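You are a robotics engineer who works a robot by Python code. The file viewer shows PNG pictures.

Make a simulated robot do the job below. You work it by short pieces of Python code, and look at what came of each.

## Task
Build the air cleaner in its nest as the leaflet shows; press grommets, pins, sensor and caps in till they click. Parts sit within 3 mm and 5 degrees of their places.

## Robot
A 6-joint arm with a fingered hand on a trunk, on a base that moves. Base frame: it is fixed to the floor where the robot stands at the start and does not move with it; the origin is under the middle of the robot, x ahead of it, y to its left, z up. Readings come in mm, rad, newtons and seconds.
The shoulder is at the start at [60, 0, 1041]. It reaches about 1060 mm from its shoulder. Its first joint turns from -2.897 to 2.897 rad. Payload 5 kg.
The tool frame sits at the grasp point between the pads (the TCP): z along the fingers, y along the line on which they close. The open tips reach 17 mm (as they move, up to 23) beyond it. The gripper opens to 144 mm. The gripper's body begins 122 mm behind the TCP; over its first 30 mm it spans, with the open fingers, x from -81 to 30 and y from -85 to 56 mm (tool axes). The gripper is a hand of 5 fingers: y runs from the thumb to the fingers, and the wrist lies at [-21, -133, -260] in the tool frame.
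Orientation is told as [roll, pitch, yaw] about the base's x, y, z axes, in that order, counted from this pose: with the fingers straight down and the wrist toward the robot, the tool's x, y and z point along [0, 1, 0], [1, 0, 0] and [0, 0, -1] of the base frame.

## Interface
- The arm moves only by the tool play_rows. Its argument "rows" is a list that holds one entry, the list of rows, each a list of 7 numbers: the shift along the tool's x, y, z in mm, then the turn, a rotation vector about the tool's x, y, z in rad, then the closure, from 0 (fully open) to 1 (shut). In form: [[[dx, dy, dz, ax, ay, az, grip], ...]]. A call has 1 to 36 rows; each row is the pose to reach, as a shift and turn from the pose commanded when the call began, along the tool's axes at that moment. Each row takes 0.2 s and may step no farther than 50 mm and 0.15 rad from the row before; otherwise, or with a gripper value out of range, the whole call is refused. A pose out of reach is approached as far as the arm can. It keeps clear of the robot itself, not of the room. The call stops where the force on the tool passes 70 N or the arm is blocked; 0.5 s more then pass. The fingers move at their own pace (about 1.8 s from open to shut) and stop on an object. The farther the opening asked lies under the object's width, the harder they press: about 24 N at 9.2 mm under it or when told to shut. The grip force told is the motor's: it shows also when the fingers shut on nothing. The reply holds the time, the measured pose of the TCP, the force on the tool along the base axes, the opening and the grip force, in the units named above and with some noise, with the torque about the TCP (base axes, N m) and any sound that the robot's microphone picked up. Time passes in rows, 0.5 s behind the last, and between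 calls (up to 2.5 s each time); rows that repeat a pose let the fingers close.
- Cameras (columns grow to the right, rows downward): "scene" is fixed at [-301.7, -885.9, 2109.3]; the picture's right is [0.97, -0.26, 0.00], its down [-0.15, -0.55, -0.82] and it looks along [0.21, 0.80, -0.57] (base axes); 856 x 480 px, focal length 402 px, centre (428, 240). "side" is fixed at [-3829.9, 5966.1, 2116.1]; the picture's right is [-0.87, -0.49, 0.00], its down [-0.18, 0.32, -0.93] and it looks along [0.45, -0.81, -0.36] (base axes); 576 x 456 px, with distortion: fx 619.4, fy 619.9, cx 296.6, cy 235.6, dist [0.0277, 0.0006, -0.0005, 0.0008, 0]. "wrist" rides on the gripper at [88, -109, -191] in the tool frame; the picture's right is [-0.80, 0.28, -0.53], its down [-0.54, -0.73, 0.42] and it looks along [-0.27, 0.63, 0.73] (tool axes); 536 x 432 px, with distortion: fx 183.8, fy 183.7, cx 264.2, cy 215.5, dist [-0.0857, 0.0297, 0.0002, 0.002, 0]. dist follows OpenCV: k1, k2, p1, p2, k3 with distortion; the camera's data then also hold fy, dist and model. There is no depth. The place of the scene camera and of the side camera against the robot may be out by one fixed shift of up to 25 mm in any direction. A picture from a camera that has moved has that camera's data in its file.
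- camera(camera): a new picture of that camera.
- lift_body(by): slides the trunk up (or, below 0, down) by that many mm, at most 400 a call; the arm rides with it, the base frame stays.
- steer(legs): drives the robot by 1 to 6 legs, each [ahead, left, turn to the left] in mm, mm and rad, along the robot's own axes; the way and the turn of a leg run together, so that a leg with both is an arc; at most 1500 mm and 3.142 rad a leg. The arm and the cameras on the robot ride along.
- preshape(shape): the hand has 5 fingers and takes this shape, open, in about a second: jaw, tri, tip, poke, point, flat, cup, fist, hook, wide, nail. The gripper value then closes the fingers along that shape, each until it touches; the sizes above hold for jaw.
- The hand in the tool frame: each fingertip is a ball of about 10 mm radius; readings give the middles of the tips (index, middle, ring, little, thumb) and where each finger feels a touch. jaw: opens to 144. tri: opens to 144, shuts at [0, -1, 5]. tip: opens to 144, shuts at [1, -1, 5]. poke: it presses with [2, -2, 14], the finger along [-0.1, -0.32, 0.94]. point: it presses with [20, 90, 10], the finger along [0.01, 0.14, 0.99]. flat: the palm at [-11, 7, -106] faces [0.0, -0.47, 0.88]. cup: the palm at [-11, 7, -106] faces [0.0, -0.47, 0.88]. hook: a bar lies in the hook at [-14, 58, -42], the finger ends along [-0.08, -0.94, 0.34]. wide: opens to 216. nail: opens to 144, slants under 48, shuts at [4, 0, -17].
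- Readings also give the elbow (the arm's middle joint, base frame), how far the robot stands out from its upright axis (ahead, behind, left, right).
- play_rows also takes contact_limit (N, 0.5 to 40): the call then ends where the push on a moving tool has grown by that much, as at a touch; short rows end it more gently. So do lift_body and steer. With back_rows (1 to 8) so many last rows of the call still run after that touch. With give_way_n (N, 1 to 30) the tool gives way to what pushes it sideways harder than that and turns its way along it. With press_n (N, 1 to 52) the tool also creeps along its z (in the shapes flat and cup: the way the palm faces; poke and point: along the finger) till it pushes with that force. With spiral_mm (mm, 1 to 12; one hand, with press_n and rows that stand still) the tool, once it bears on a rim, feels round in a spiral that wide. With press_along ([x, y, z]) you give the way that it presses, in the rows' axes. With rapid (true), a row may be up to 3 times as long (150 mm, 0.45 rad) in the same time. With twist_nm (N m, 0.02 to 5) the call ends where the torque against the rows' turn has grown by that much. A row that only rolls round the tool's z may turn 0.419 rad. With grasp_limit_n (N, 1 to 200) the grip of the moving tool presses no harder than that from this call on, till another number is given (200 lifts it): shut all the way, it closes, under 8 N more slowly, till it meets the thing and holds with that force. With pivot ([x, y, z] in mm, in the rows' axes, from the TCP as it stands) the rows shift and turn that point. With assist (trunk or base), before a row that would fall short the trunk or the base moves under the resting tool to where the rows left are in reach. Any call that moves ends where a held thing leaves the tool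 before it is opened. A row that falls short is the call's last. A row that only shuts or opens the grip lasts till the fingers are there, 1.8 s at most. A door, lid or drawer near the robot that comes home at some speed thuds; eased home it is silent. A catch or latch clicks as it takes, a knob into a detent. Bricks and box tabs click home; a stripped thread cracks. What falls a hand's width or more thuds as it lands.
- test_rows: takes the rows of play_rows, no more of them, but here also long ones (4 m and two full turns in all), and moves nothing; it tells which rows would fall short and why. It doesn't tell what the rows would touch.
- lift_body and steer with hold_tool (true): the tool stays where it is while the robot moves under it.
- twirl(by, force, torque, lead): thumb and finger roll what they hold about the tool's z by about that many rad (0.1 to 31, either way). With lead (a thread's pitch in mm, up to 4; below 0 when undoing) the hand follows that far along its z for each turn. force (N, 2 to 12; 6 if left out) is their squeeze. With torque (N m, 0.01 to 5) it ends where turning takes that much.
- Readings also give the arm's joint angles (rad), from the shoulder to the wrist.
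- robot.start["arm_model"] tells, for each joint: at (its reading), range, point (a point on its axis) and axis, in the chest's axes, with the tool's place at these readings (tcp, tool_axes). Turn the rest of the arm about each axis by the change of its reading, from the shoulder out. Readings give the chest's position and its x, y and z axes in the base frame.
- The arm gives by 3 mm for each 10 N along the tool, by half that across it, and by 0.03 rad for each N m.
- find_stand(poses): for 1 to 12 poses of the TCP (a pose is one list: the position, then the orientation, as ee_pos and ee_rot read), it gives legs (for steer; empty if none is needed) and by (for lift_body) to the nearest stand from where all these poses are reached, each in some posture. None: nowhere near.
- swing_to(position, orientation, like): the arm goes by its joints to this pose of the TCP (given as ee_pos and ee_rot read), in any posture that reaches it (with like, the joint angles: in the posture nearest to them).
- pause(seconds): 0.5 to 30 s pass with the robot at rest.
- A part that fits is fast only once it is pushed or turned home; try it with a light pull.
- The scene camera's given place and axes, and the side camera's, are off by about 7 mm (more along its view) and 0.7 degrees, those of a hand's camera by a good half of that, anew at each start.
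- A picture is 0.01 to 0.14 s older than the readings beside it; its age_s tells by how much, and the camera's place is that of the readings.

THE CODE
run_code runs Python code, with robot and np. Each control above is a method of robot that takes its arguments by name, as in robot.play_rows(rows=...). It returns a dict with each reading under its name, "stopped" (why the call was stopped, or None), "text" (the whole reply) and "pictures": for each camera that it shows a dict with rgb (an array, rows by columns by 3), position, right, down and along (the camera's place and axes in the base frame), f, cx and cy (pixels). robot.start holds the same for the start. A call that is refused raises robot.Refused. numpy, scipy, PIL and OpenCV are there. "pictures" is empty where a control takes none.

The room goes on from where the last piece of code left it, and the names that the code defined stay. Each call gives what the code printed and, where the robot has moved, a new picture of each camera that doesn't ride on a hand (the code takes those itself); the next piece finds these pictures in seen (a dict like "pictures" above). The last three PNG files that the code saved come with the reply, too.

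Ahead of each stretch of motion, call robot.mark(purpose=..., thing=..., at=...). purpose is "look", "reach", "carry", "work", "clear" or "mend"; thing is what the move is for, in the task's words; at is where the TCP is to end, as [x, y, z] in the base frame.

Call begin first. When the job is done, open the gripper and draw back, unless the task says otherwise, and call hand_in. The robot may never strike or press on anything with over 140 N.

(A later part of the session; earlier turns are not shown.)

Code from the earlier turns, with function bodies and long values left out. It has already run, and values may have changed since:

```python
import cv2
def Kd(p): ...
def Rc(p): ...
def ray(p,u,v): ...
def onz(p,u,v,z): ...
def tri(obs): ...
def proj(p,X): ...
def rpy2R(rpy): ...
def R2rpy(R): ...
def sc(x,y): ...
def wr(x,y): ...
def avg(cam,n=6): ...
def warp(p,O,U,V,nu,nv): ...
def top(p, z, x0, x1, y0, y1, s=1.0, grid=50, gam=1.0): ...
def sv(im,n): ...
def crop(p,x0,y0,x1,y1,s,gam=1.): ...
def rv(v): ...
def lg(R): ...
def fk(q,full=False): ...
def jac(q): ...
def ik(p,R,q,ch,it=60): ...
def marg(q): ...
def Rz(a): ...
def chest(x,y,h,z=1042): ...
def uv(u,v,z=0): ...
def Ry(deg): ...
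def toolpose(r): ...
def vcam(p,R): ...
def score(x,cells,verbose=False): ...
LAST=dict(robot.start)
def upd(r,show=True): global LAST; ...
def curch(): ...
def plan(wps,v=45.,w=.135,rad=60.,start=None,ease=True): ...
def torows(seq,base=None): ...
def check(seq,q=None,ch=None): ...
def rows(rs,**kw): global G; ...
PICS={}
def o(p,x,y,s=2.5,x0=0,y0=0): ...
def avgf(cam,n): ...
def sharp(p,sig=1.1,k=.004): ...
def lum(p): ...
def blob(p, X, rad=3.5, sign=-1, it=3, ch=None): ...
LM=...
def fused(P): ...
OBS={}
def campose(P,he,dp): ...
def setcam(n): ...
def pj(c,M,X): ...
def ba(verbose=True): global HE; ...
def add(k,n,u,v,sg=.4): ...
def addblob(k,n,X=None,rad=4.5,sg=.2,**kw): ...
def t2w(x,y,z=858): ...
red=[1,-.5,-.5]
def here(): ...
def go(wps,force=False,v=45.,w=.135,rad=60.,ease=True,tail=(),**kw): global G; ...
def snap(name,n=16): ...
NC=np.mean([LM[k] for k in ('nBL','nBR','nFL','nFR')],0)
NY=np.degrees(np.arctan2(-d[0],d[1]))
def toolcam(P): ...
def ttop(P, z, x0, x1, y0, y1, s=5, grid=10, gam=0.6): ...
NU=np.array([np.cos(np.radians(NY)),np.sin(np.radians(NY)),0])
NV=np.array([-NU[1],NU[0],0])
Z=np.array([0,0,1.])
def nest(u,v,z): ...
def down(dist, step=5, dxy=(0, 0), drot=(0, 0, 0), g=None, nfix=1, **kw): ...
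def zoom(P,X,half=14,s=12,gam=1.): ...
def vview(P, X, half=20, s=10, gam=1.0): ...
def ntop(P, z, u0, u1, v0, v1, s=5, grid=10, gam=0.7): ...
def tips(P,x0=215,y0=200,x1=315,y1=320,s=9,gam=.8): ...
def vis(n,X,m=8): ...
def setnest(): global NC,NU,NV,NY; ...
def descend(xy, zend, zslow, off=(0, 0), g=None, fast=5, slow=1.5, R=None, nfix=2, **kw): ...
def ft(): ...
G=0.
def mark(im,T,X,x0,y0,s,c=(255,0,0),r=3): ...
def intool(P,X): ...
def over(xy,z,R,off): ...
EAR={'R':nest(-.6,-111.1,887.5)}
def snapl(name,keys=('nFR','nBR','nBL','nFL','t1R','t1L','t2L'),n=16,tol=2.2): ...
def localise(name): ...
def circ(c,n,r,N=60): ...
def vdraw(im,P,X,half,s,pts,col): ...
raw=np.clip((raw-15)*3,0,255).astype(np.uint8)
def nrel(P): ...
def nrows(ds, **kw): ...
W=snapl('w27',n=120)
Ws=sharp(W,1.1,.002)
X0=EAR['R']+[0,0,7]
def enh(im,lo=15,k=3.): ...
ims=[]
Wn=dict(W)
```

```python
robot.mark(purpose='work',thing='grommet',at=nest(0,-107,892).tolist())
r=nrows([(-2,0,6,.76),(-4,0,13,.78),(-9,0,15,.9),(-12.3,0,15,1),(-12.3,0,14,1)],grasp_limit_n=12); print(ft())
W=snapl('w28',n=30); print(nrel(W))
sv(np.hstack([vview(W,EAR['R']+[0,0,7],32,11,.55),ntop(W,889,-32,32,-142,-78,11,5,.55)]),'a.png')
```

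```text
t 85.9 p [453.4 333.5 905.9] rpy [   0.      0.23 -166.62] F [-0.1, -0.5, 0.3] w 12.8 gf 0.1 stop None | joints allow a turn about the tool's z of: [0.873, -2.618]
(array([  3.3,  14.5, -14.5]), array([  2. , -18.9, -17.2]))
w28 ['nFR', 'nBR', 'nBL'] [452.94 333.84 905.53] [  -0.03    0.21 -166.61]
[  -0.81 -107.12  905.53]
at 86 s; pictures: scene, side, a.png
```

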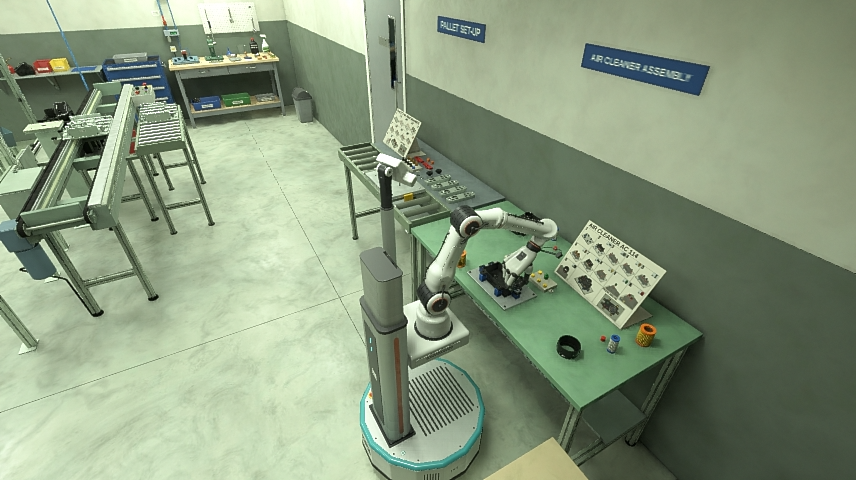

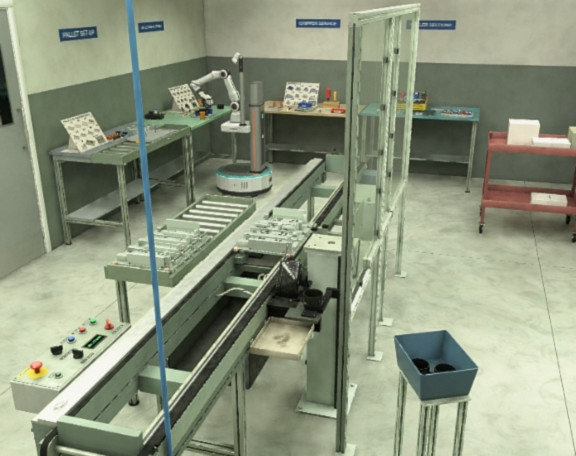

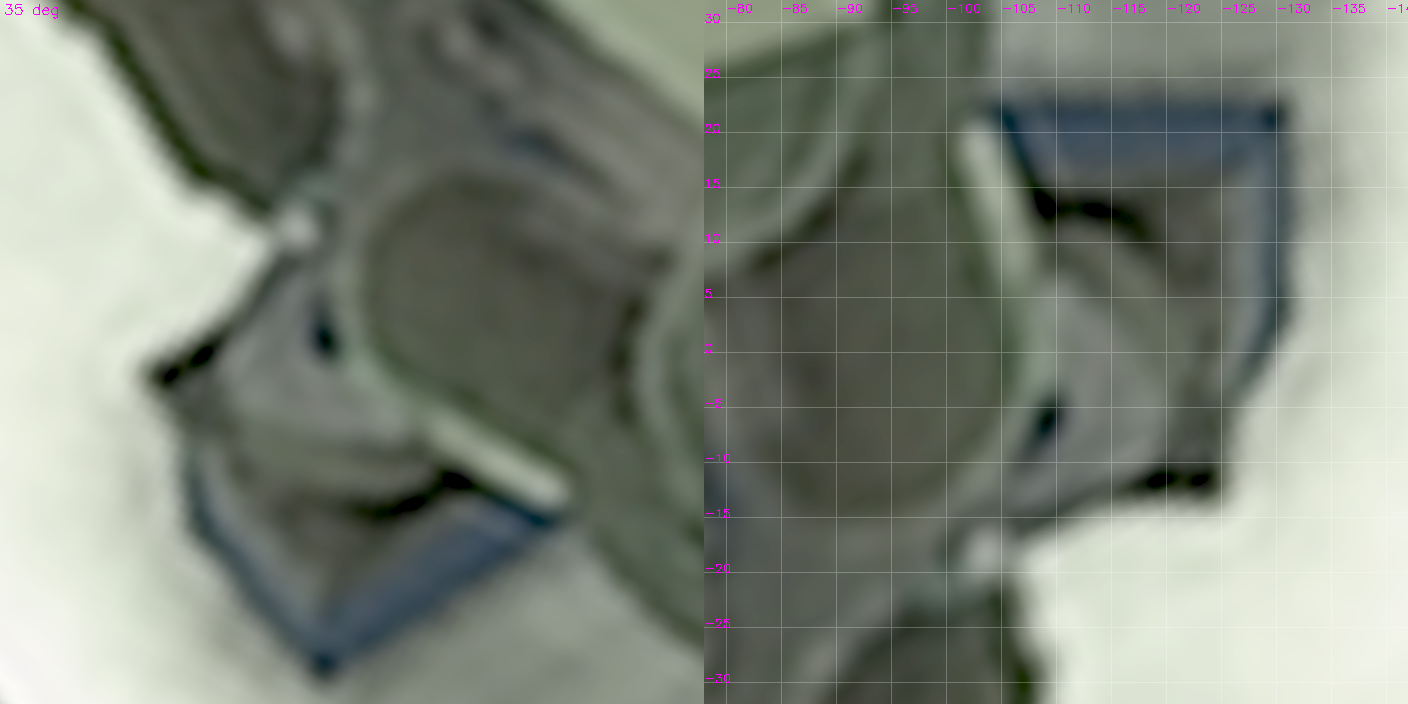

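```python
r=nrows([(0,0,-z,1) for z in (1,2.5,4,5.5,7,8.5,10,11.5,13,14.5)],contact_limit=3); print(ft(),r['ft_torque'])
W=snapl('w29',n=30); print(nrel(W))
sv(np.hstack([vview(W,EAR['R']+[0,0,7],32,11,.55),ntop(W,889,-32,32,-142,-78,11,5,.55)]),'a.png')
```

```text
t 88.7 p [454.5 334.9 894.9] rpy [   0.      0.23 -166.62] F [-0.6, -0.6, 1.3] w 0.1 gf 12.0 stop stopped in row 10: the force on the tool changed by as much as was asked; the commanded pose now lies on the row's line, as far along as the tool got | joints allow a turn about the tool's z of: [0.873, -2.618] / heard: snap / stopped in row 10: the force on the tool changed by as much as was asked; the commanded pose now lies on the row's line, as far along as the tool got
(array([  6.9,   5.4, -16.2]), array([  3.1,  -9.1, -17.6])) [0.0, 0.04, 0.04]
w29 ['nFR', 'nBR', 'nBL'] [453.85 334.34 894.74] [   0.02    0.27 -166.59]
[   0.19 -106.84  894.74]
at 89 s; pictures: scene, side, a.png
```

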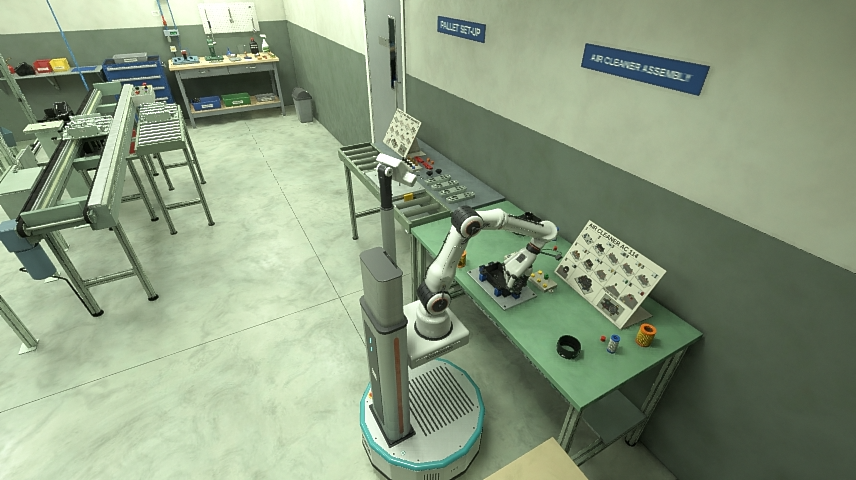

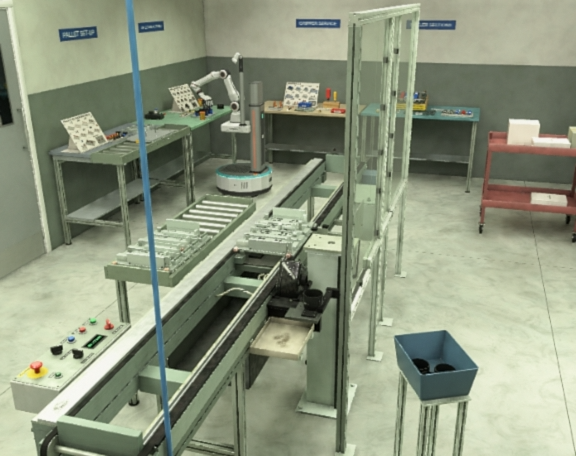

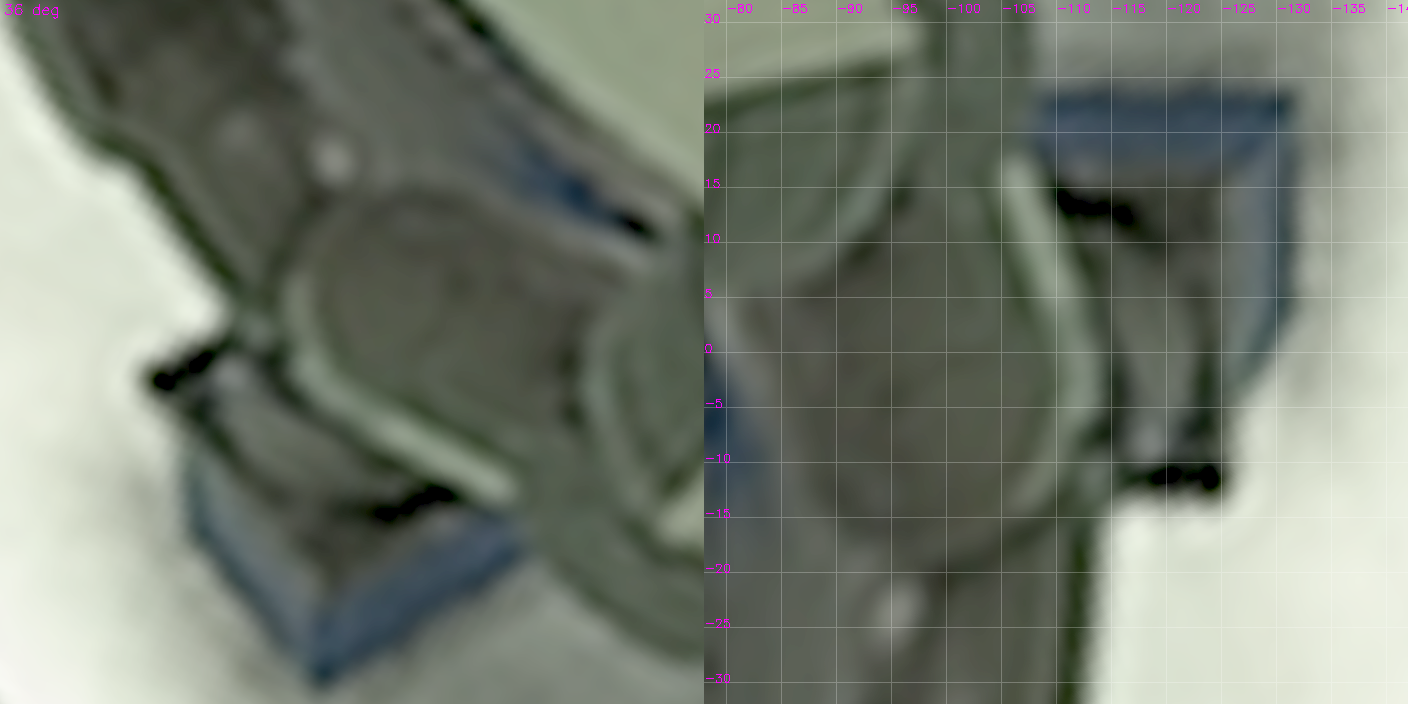

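```python
r=nrows([(0,0,0,1)]*4,press_n=12); print(ft(),r['ft_torque'])
W=snapl('w30',n=10); print(nrel(W))
robot.mark(purpose='clear',thing='grommet',at=nest(0,-107,930).tolist())
r=nrows([(0,0,10,1),(0,0,25,.88),(0,0,40,.78)]); print(ft())
W=snapl('w31',n=50); print(nrel(W))
sv(np.hstack([vview(W,EAR['R']+[0,0,7],32,11,.55),ntop(W,891,-32,32,-142,-78,11,5,.55)]),'a.png')
```

```text
t 89.7 p [454.3 333.1 893.9] rpy [   0.17    0.34 -166.73] F [-2.3, -1.2, 11.7] w 0.1 gf 11.8 stop None | mean force: [-1.82, -1.76, 9.3] / joints allow a turn about the tool's z of: [0.873, -2.618]
(array([  6.5,   5.4, -16.6]), array([  2.5,  -8.9, -18.8])) [-0.09, 0.02, -0.02]
w30 ['nFR', 'nBR', 'nBL'] [453.42 334.17 893.3 ] [   0.19    0.28 -166.68]
[  -0.26 -106.9   893.3 ]
t 90.7 p [454.8 332.7 927.7] rpy [  -0.11    0.29 -166.5 ] F [-0.6, -0.3, 0.7] w 24.1 gf 0.1 stop None | joints allow a turn about the tool's z of: [0.873, -2.618]
(array([  2.8,  25.3, -15.8]), array([  3.8, -27.3, -16.9]))
w31 ['nFR', 'nBR', 'nBL'] [453.62 335.12 928.44] [  -0.08    0.26 -166.54]
[   0.14 -106.02  928.44]
at 91 s; pictures: scene, side, a.png
```

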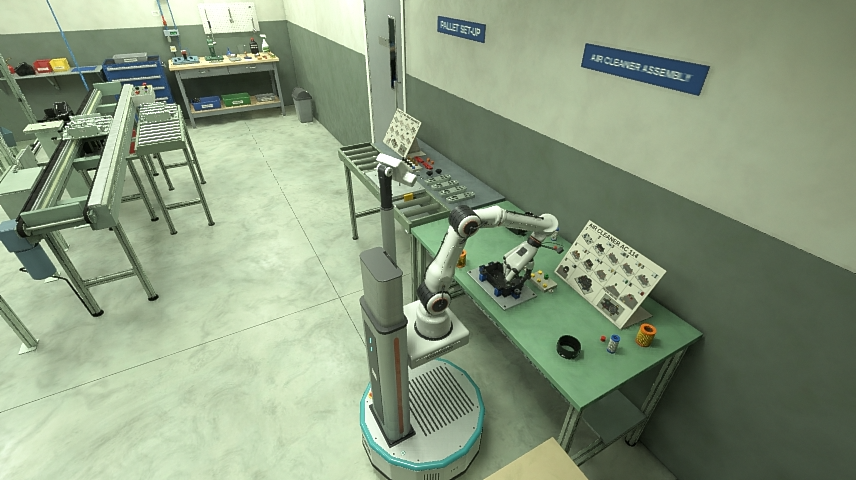

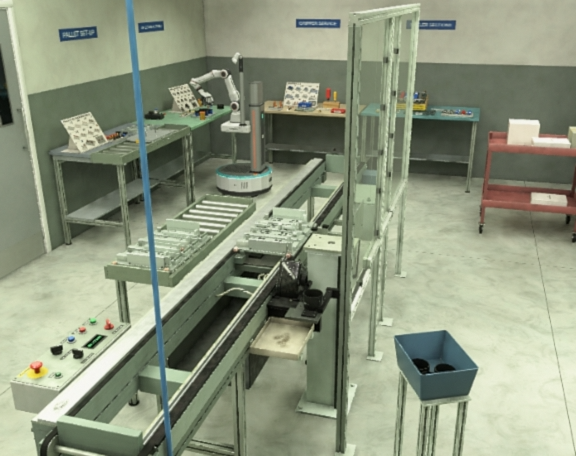

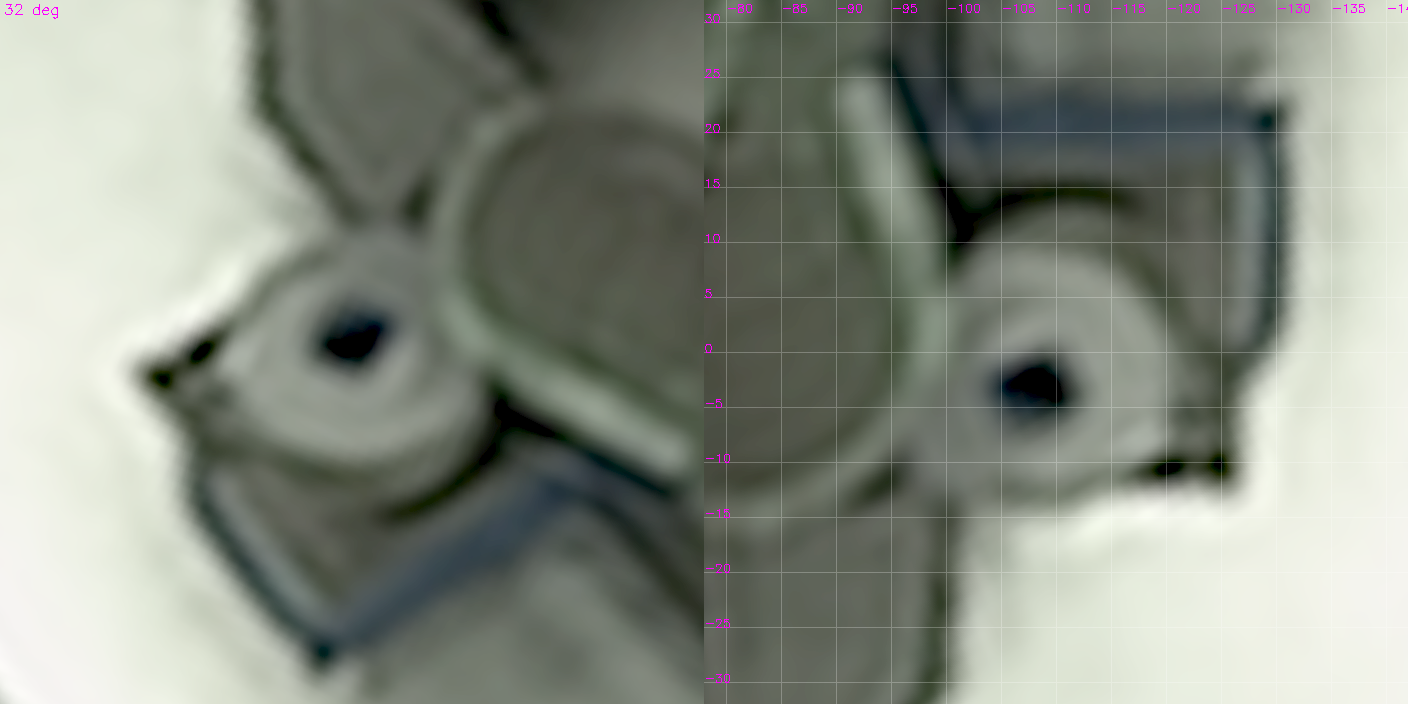

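```python
ZE=891.3
NOFF=np.array([3.5,-1.0])
Rt=Ry(NY-40)
robot.mark(purpose='reach',thing='grommet',at=over(LM['g2'],861,Rt,NOFF).tolist())
r=go([([505,420,950],Ry(-110)),([555,545,935],Ry(-50)),(over(LM['g2'],897,Rt,NOFF),Rt)],rad=50); print(ft())
W=snapl('w32'); sv(crop(W,0,0,536,432,2.5,.8),'a.png')
```

```text
rows 20 maxerr 0.0000 minsv 0.30 minmarg 0.55 maxdq 0.13 qend [-0.42  0.13  0.    1.93 -1.04  1.08  1.26]
t 95.3 p [563.7 565.  897.5] rpy [ -0.29   0.   -27.44] F [-0.7, -0.9, 0.2] w 32.2 gf 0.1 stop None | joints allow a turn about the tool's z of: [2.967, -0.698]
(array([  3.1,  26.3, -16.1]), array([  2.7, -27.6, -18. ]))
w32 ['nBL', 't1L'] [564.08 565.31 897.57] [ -0.3   -0.02 -27.46]
at 95 s; pictures: scene, side, a.png
```

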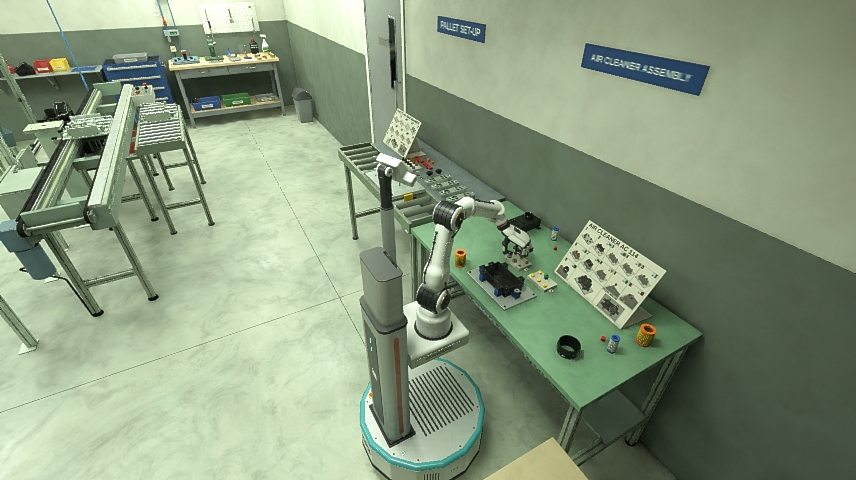

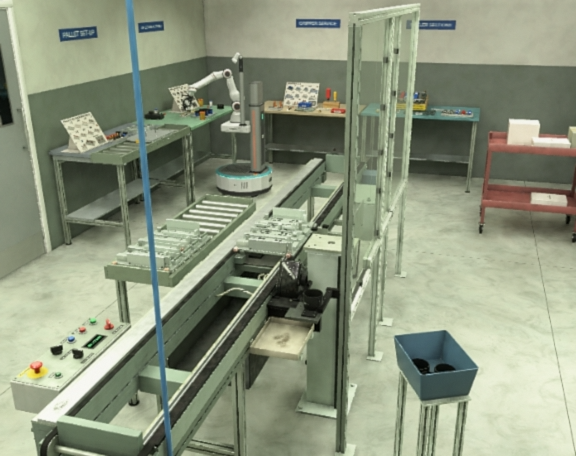

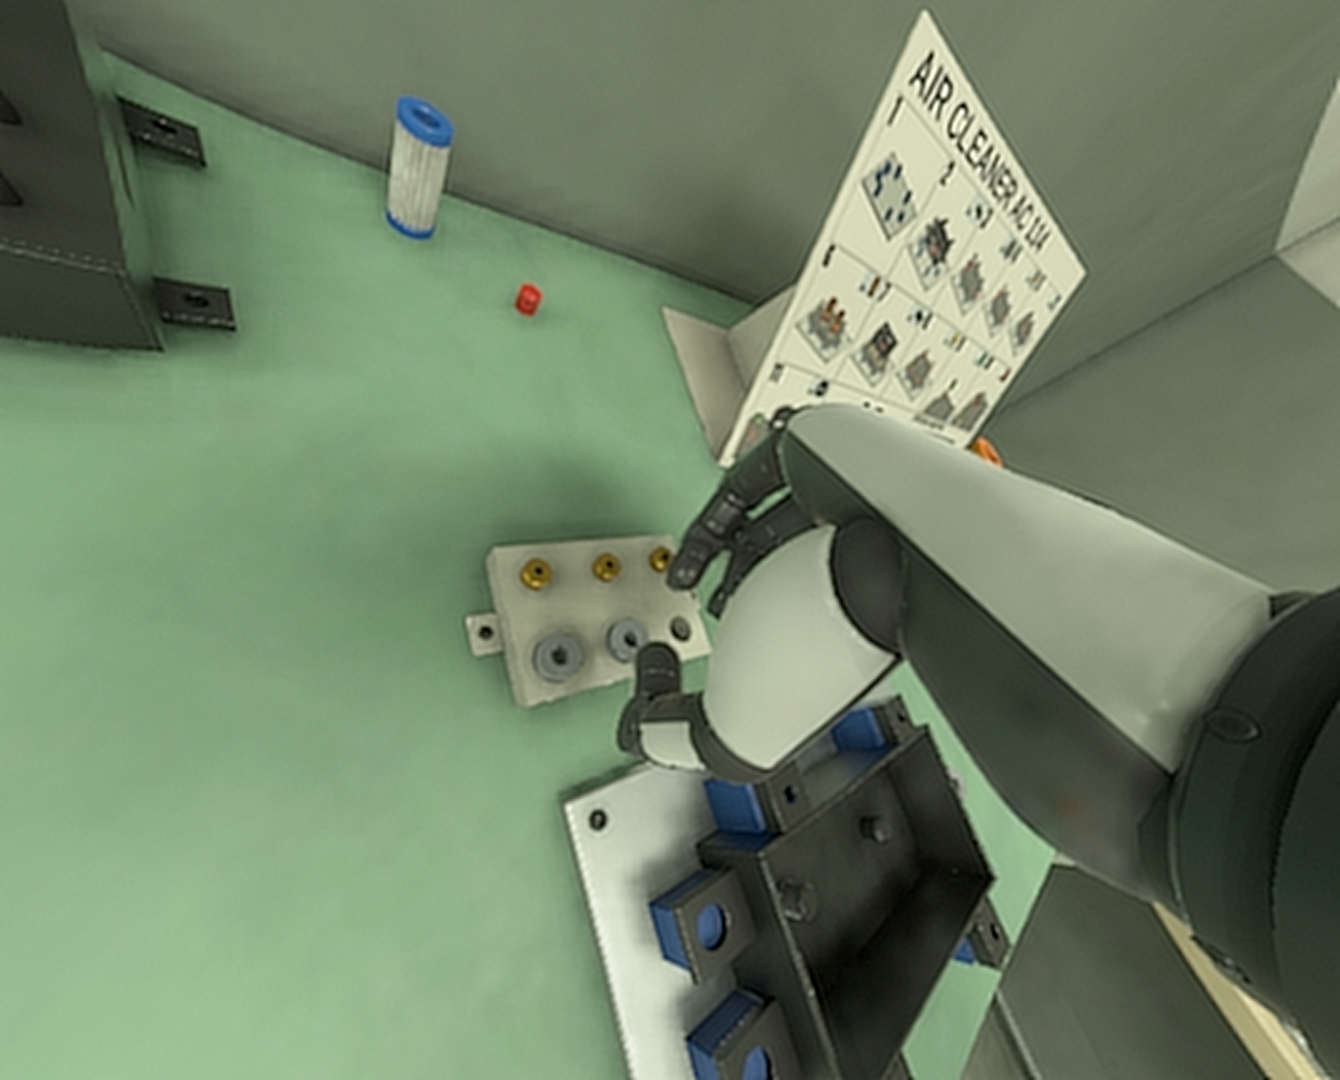

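```python
for k in ('g1','g2'): print(k,addblob(k,'w32',rad=4.2,sg=.3),LM[k])
for i in '12':
    add('s'+i,'w15',*proj(PICS['w15'],{'1':[597.87,621.42,873.83],'2':[607.14,580.34,873.45]}[i])[0],.5)
for i,ns in (('1',('w15','w16','w17','w32')),('2',('w15','w16','w17','w32')),('3',('w15','w16','w17','w18'))):
    for n in ns: print('s'+i,n,addblob('s'+i,n,rad=2.8,sg=.3))
for k in [k for k in OBS if k[0][0]=='S']: OBS.pop(k)
addblob('capL','w32',rad=14,sg=.35,sign=1,ch=red); add('TL','w32',*o(W,924,9)[1:],.7); add('TR','w32',*o(W,1087,272)[1:],.7)
ba(); setnest()
sv(ntop(W,ZE,-50,50,80,140,11,5,.55),'a.png'); sv(ntop(W,911,-85,85,-100,100,6,10,.5),'b.png')
```

```text
g1 (array([553.61, 611.16, 874.9 ]), np.float32(76.666664)) [553.58 610.89 874.9 ]
g2 (array([561.79, 568.83, 874.39]), np.float32(96.33333)) [563.18 570.13 874.39]
s1 w15 (array([597.04, 621.74, 873.7 ]), np.float32(190.0))
s1 w16 (array([597.29, 621.06, 873.7 ]), np.float32(169.66667))
s1 w17 (array([597.37, 621.14, 873.7 ]), np.float32(179.66667))
s1 w32 (array([598.26, 620.67, 873.7 ]), np.float32(55.833336))
s2 w15 (array([606.59, 580.5 , 873.7 ]), np.float32(177.33333))
s2 w16 (array([606.86, 579.5 , 873.7 ]), np.float32(165.0))
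s2 w17 (array([606.76, 579.71, 873.7 ]), np.float32(166.33333))
s2 w32 (array([607.05, 578.56, 873.7 ]), np.float32(53.0))
s3 w15 (array([616.17, 539.41, 873.7 ]), np.float32(119.0))
s3 w16 (array([616.11, 538.55, 873.7 ]), np.float32(79.666664))
s3 w17 (array([616.43, 538.65, 873.7 ]), np.float32(126.666664))
s3 w18 (array([615.4 , 539.16, 873.7 ]), np.float32(31.5))
HE [ 0.06 -3.91  0.2   1.39 -1.96  9.57] sd [0.38 0.45 1.6  1.12 0.91 1.11] cost 61.2 nobs 164
  out t1R w14 [-0.73 -0.07]
  out t1R w17 [-0.39 -0.69]
  out g3 w18 [ 0.01 -1.06]
  BL [724.69 453.58 853.02] [2.07 1.65 3.53] 3
  BR [789.62  37.05 854.44] [2.58 1.54 3.63] 2
  P1 [594.18 435.79 875.89] [0.27 0.29 1.66] 8
  P2 [603.55 394.81 876.34] [0.28 0.29 1.67] 8
  P3 [612.94 353.94 876.19] [0.31 0.31 1.67] 7
  P4 [637.63 445.81 876.02] [0.38 0.38 1.66] 4
  TL [ 873.2   477.45 1114.75] [1.23 0.78 1.6 ] 6
  TR [ 937.64   61.33 1116.75] [2.59 1.37 1.66] 3
  capL [827.82 624.77 861.13] [1.25 0.74 1.83] 4
  capR [686.95  11.73 860.35] [1.12 0.99 2.17] 3
  g1 [553.64 610.81 875.24] [0.33 0.38 1.65] 6
  g2 [562.53 569.46 876.01] [0.34 0.39 1.67] 5
  g3 [572.45 529.38 875.03] [0.28 0.33 1.63] 8
  nBL [478.73 590.03 862.8 ] [0.26 0.36 1.62] 17
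  nBR [540.12 323.54 862.47] [0.25 0.25 1.62] 19
  nFL [319.12 553.39 862.06] [0.35 0.41 1.73] 3
  nFR [380.42 286.32 862.36] [0.32 0.28 1.6 ] 19
  s1 [597.83 620.71 875.14] [0.4  0.41 1.69] 4
  s2 [607.04 579.43 874.91] [0.41 0.39 1.71] 4
  s3 [620.51 539.65 884.  ] [3.06 0.73 6.79] 4
  t1L [569.93 642.04 855.06] [0.35 0.39 1.65] 6
  t1R [600.49 508.36 854.79] [0.27 0.32 1.63] 9
  t2L [605.81 465.51 854.76] [0.26 0.29 1.62] 9
  t2R [634.68 332.34 858.31] [1.61 0.55 3.04] 3
at 95 s; pictures: a.png, b.png
```

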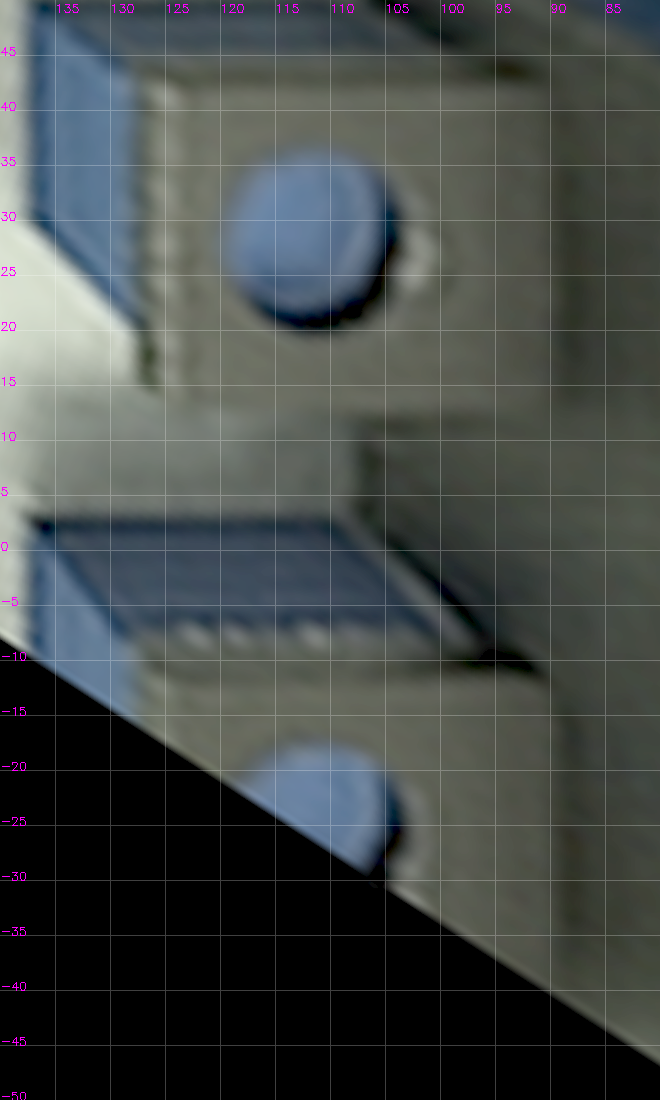

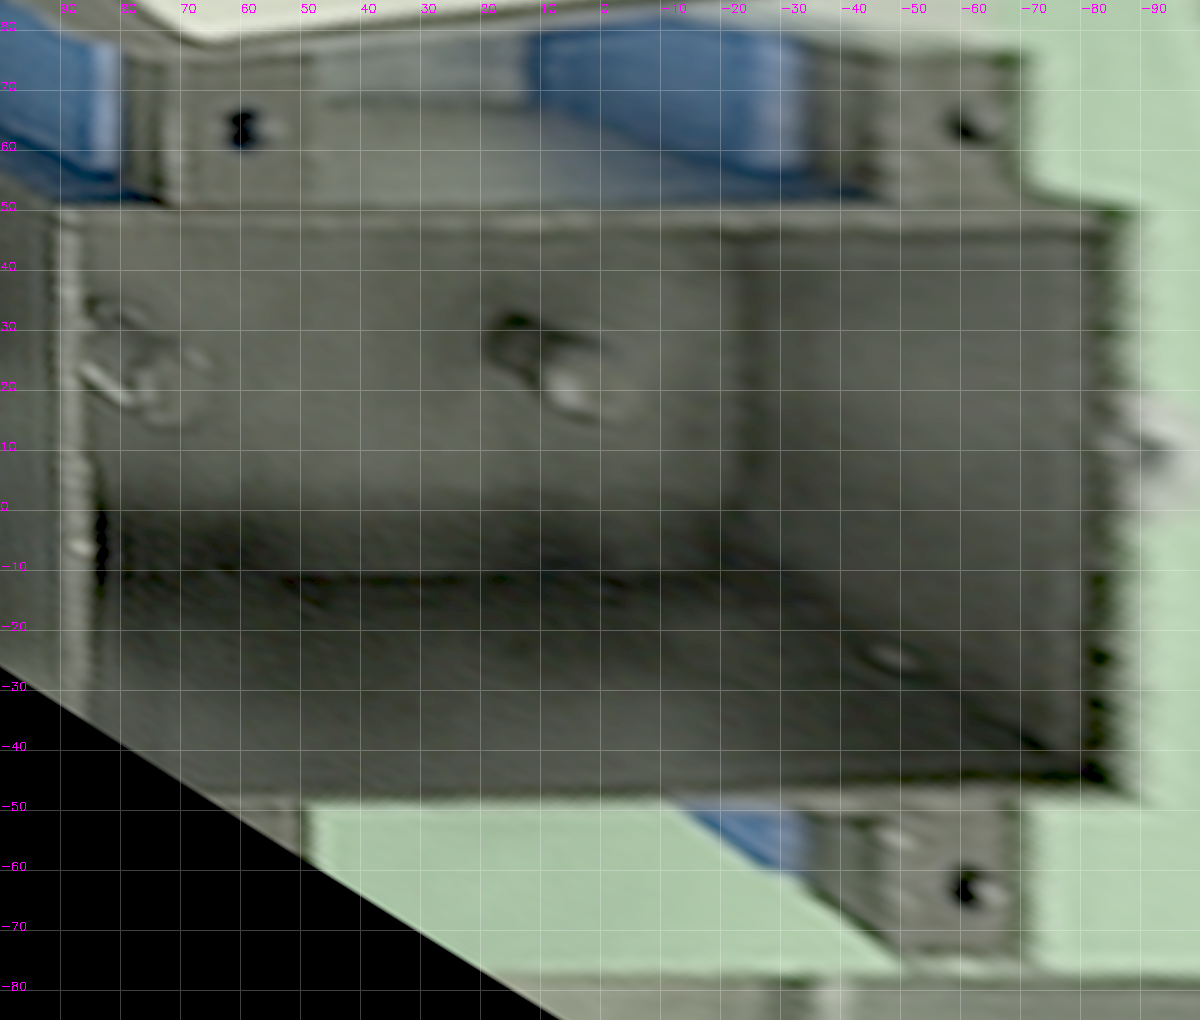

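```python
OBS.pop(('g2','w32'));OBS.pop(('s3','w18'));OBS.pop(('g3','w18')); ba(False); setnest()
LM['s3']=2*LM['s2']-LM['s1']; print(LM['s1'],LM['s2'],LM['s3'],LM['g2'])
def drop(xy,zend,off=(0,0),g=None,R=None,vmax=16,**kw):
    # eased straight descent, lateral correction done in the first half
    p,R_=here(); g=G if g is None else g; Rt=R_ if R is None else R
    d=np.r_[xy[:2],0]-Rt@np.r_[off[:2],0]-p; d[2]=0; dr=lg(R_.T@Rt); D=zend-p[2]
    n=max(2,int(np.ceil(abs(D)*1.5/vmax))); t=np.arange(1,n+1)/n; s=3*t**2-2*t**3; k=np.minimum(1,t*2)
    print('corr',d[:2],'rows',n)
    return rows([[*(R_.T@(d*a+[0,0,D*b])),*(dr*a),g] for a,b in zip(k,s)],**kw)
r=drop(LM['g2'],862.5,NOFF,g=.785); print(ft())
W=snapl('w33'); print(intool(W,LM['g2']))
sv(ttop(W,intool(W,LM['g2'])[2],-25,30,-30,30,12,5,.7),'a.png')
```

```text
HE [ 0.05 -3.96  0.23  1.24 -1.98  9.62] sd [0.38 0.45 1.6  1.12 0.91 1.1 ] cost 48.1 nobs 161
  out t1R w14 [-0.71 -0.07]
  out t1R w17 [-0.41 -0.57]
[597.74 620.63 875.01] [606.94 579.34 874.76] [616.15 538.04 874.51] [563.03 569.95 875.11]
corr [-1.8   1.28] rows 4
t 96.6 p [561.9 566.8 862.5] rpy [ -0.29   0.   -27.5 ] F [0.0, -0.1, -0.3] w 32.1 gf 0.0 stop None | joints allow a turn about the tool's z of: [2.967, -0.698]
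(array([  3.1,  26.3, -16.1]), array([  2.8, -26.4, -18.3]))
w33 ['nBL', 't1L'] [561.98 566.45 863.11] [ -0.25  -0.04 -27.5 ]
[  3.54  -0.68 -12.01]
at 97 s; pictures: scene, side, a.png
```

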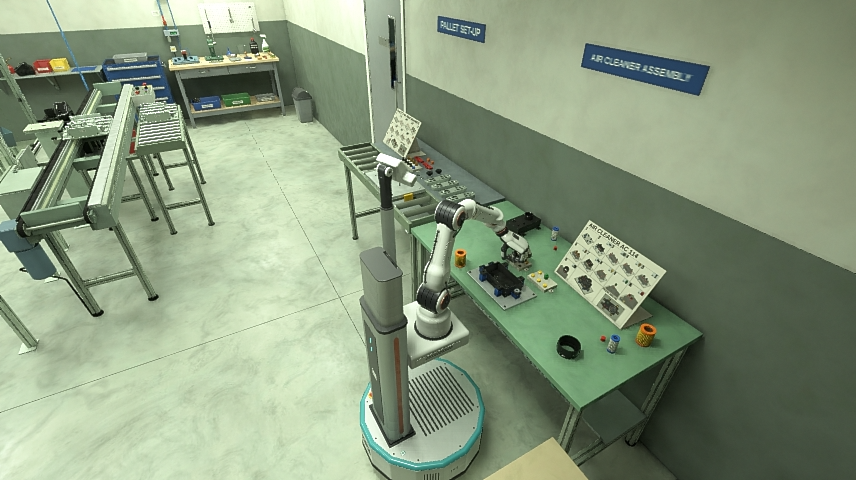

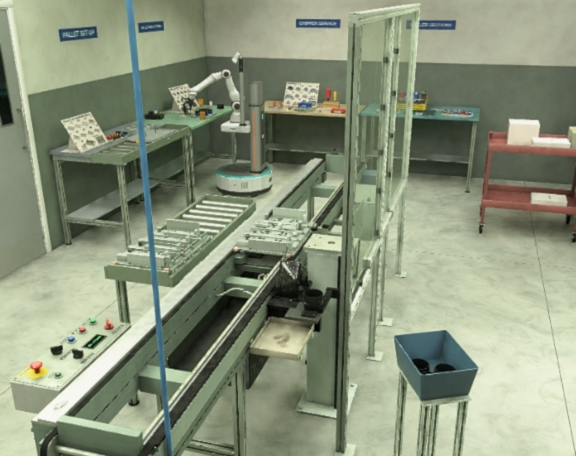

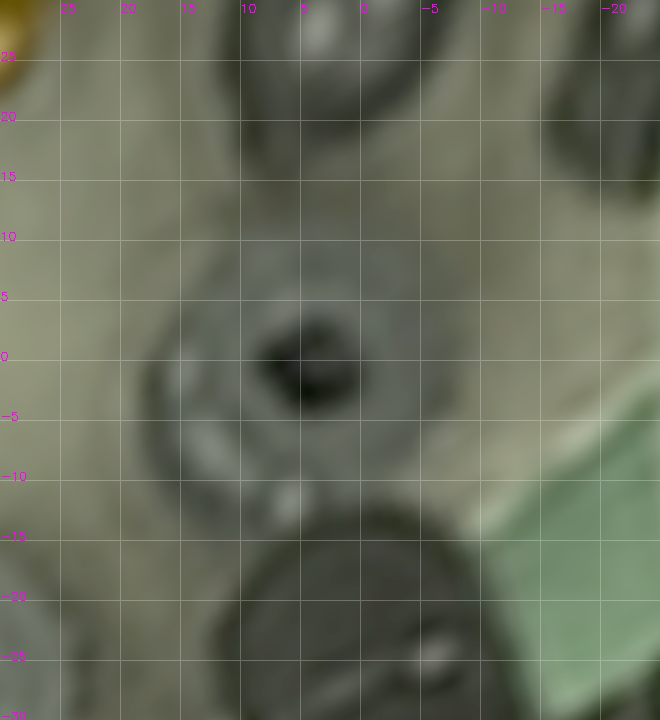

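```python
import re
def touches():
    m=re.search(r'touch: (.*)',LAST['text'])
    if not m: return [None]*5
    return eval(re.sub(r'-(?=[,\]])','None',m.group(1)))
def grab_nail(g0,lim=5):
    r=rows([[0,0,0,0,0,0,g0]]*4+[[0,0,0,0,0,0,1.]],press_n=3,grasp_limit_n=lim); t=touches(); print(ft())
    return t[0] is not None and t[4] is not None
EAR['LF']=nest(28.2,111.4,ZE); EAR['LN']=nest(-25.8,111.2,ZE)
if grab_nail(.785):
    W=snapl('w34'); print(intool(W,LM['g2']))
    Rt=Ry(NY); p,R=here()
    robot.mark(purpose='carry',thing='grommet',at=over(EAR['LF'],885,Rt,NOFF).tolist())
    r=go([(p+[0,0,30],R),(p+[-40,0,62],Ry(-15)),(over(EAR['LF'],922,Rt,NOFF),Rt)],v=28,rad=20); print(ft())
    W=snapl('w35',n=30)
    sv(np.hstack([ttop(PICS['w34'],-14.5,-25,30,-30,30,12,5,.7),ttop(W,-14.5,-25,30,-30,30,12,5,.7)]),'a.png'); sv(ntop(W,ZE,-50,50,80,140,11,5,.55),'b.png')
```

```text
t 99.7 p [561.8 565.7 860.3] rpy [ -0.17  -0.17 -27.56] F [0.4, -0.4, 3.1] w 21.0 gf 4.9 stop None | mean force: [0.23, -0.37, 2.37] / touch: [[6.0, 12.9, -10.7], -, -, -, [4.0, -11.3, -16.4]] / joints allow a turn about the tool's z of: [2.967, -0.698]
(array([  5. ,  19.1, -16.8]), array([  2.5, -20.7, -18. ]))
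w34 ['nBL', 't1L'] [562.23 566.03 860.99] [ -0.14  -0.18 -27.55]
[  3.81  -1.06 -14.12]
rows 8 maxerr 0.0001 minsv 0.22 minmarg 0.21 maxdq 0.16 qend [-0.39 -0.36  0.    2.35 -0.62  0.68  0.53]
t 101.8 p [434.2 549.  920.9] rpy [-0.17 -0.17 13.29] F [0.1, -0.4, -0.3] w 20.3 gf 5.3 stop None | touch: [[2.7, 12.6, -15.0], -, -, -, [3.7, -9.6, -14.8]] / joints allow a turn about the tool's z of: [3.491, 0.0]
(array([  4.3,  21.1, -15.3]), array([  3.1, -19.2, -17.9]))
w35 ['nFR', 'nBL', 'nFL', 't1L'] [434.87 548.94 921.3 ] [-0.15 -0.22 13.25]
at 102 s; pictures: scene, side, a.png, b.png
```

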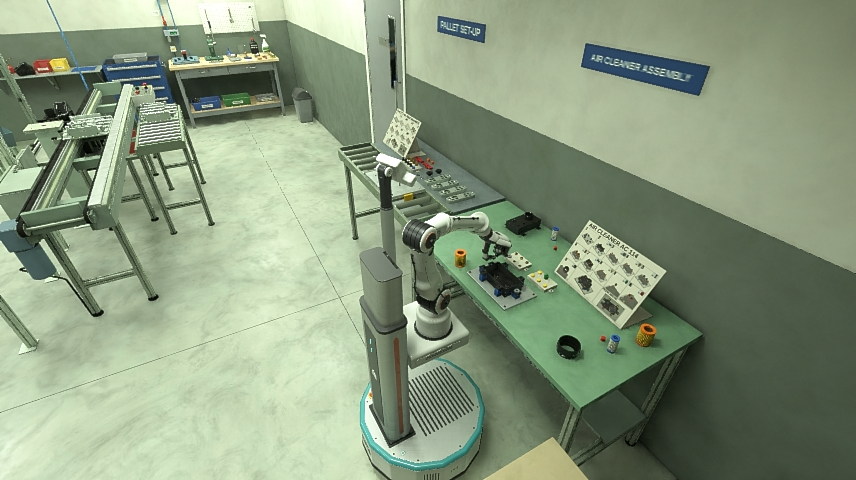

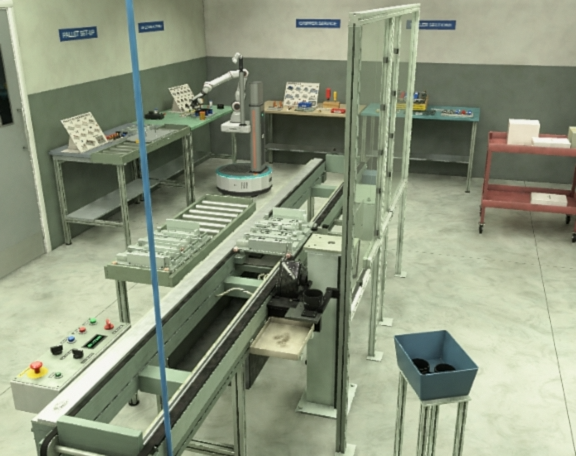

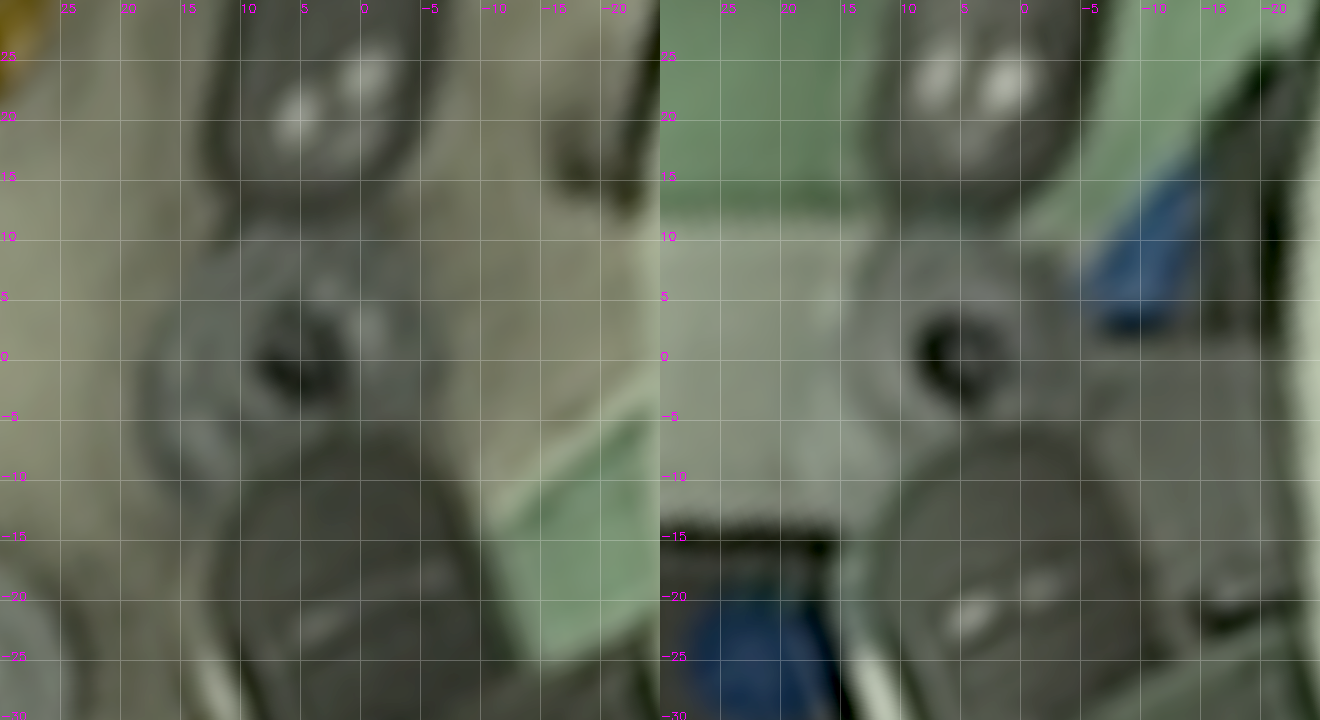

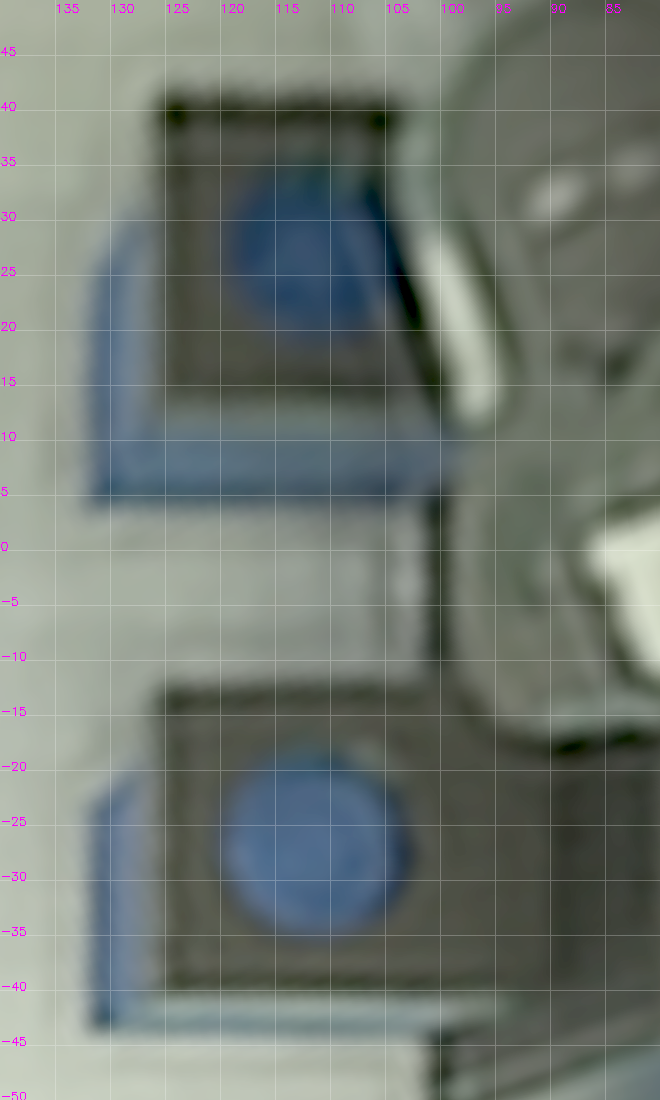

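```python
ZE=890.2; EAR['LF']=nest(27.6,111.0,ZE); EAR['LN']=nest(-26.5,110.9,ZE)
robot.mark(purpose='work',thing='grommet',at=over(EAR['LF'],884,Rt,NOFF).tolist())
off=np.array([4.4,1.0,-13.5])
def rel(P,off,X): return (P['tcp']+P['R']@off-X)@np.array([NU,NV,Z]).T
r=drop(EAR['LF'],896,off); W=snapl('w36'); print(rel(W,off,EAR['LF']))
sv(np.hstack([ttop(W,-13.5,-25,30,-30,30,12,5,.7),ntop(W,ZE,-2,58,85,140,12,5)]),'a.png')
```

```text
corr [-3.21 -0.78] rows 3
t 102.8 p [429.4 548.2 896. ] rpy [-0.06  0.   13.24] F [-0.2, -0.7, -0.3] w 20.3 gf 4.8 stop None | touch: [[3.1, 13.3, -13.7], -, -, -, [4.0, -10.4, -15.6]] / joints allow a turn about the tool's z of: [3.491, 0.0]
w36 ['nFR', 'nBL', 'nFL', 't1L'] [430.73 547.85 896.2 ] [-0.04 -0.01 13.14]
[-0.97 -0.08 19.49]
at 103 s; pictures: scene, side, a.png
```

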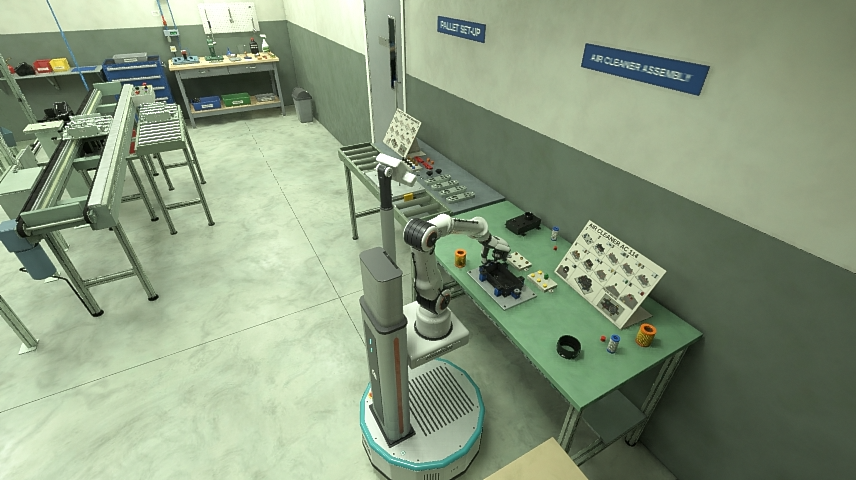

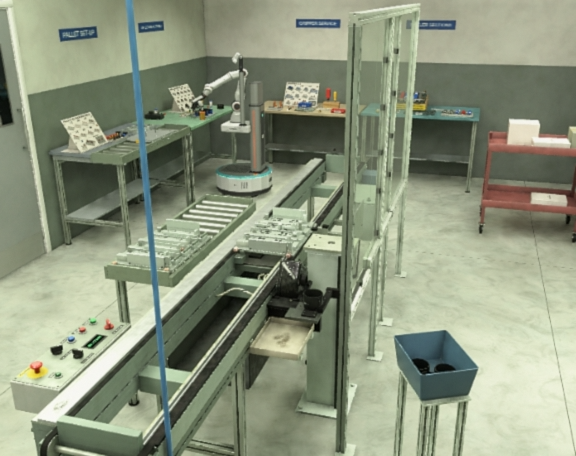

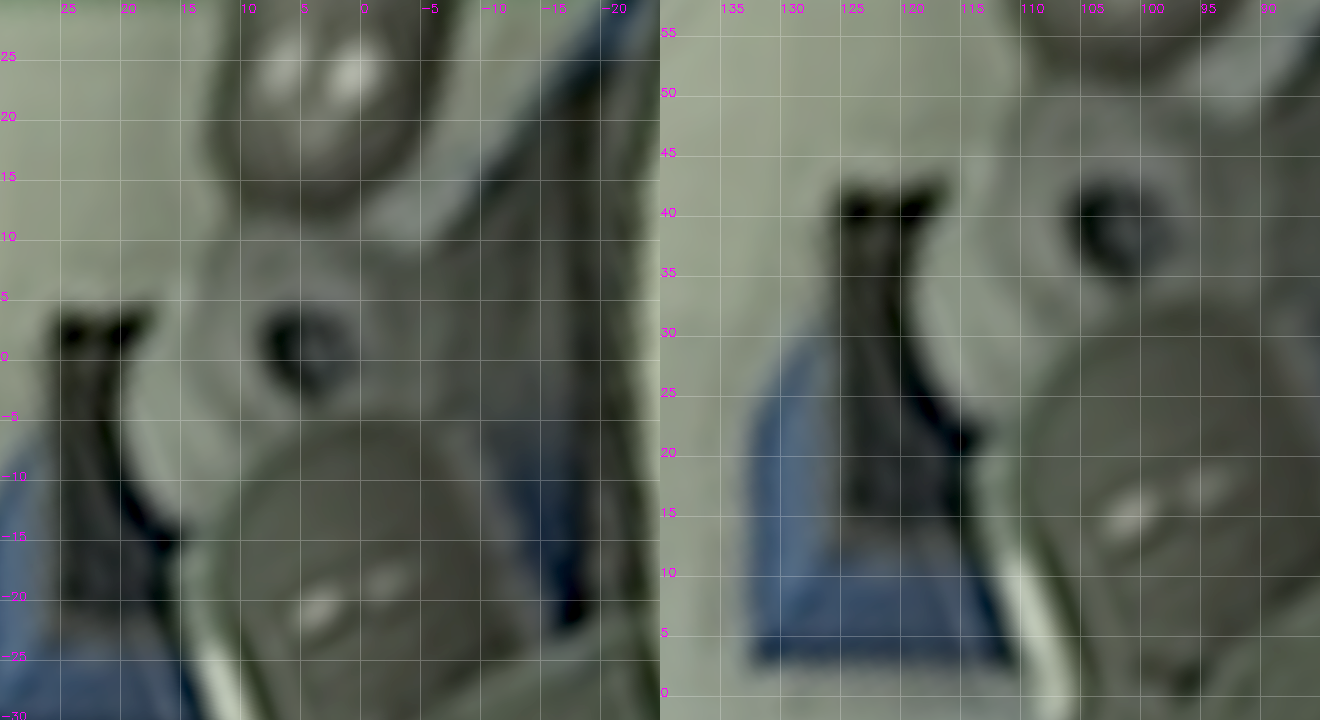

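```python
r=nrows([(1.0,.1,-1.5,1)]+[(1.0,.1,-z,1) for z in (3,4.5,6,7.5,9,10.5,12,13.5,15)],contact_limit=5); print(ft())
W=snapl('w37'); print(rel(W,off,EAR['LF']))
sv(np.hstack([ttop(W,-13.5,-25,30,-30,30,12,5,.7),ntop(W,ZE,-2,58,85,140,12,5)]),'a.png')
```

```text
t 105.3 p [432.4 548.  885.6] rpy [-0.06 -0.11 13.24] F [-0.4, -0.1, 2.3] w 19.6 gf 4.9 stop stopped in row 10: the force on the tool changed by as much as was asked; the commanded pose now lies on the row's line, as far along as the tool got | touch: [[3.9, 13.1, -13.2], -, -, -, [3.2, -9.9, -14.4]] / joints allow a turn about the tool's z of: [3.491, 0.0] / heard: snap / stopped in row 10: the force on the tool changed by as much as was asked; the commanded pose now lies on the row's line, as far along as the tool got
(array([  3.7,  20.2, -14.9]), array([  2.6, -18.8, -18.2]))
w37 ['nFR', 'nBL', 'nFL', 't1L'] [432.08 548.85 886.26] [-0.01 -0.14 13.17]
[0.53 0.58 9.56]
at 105 s; pictures: scene, side, a.png
```

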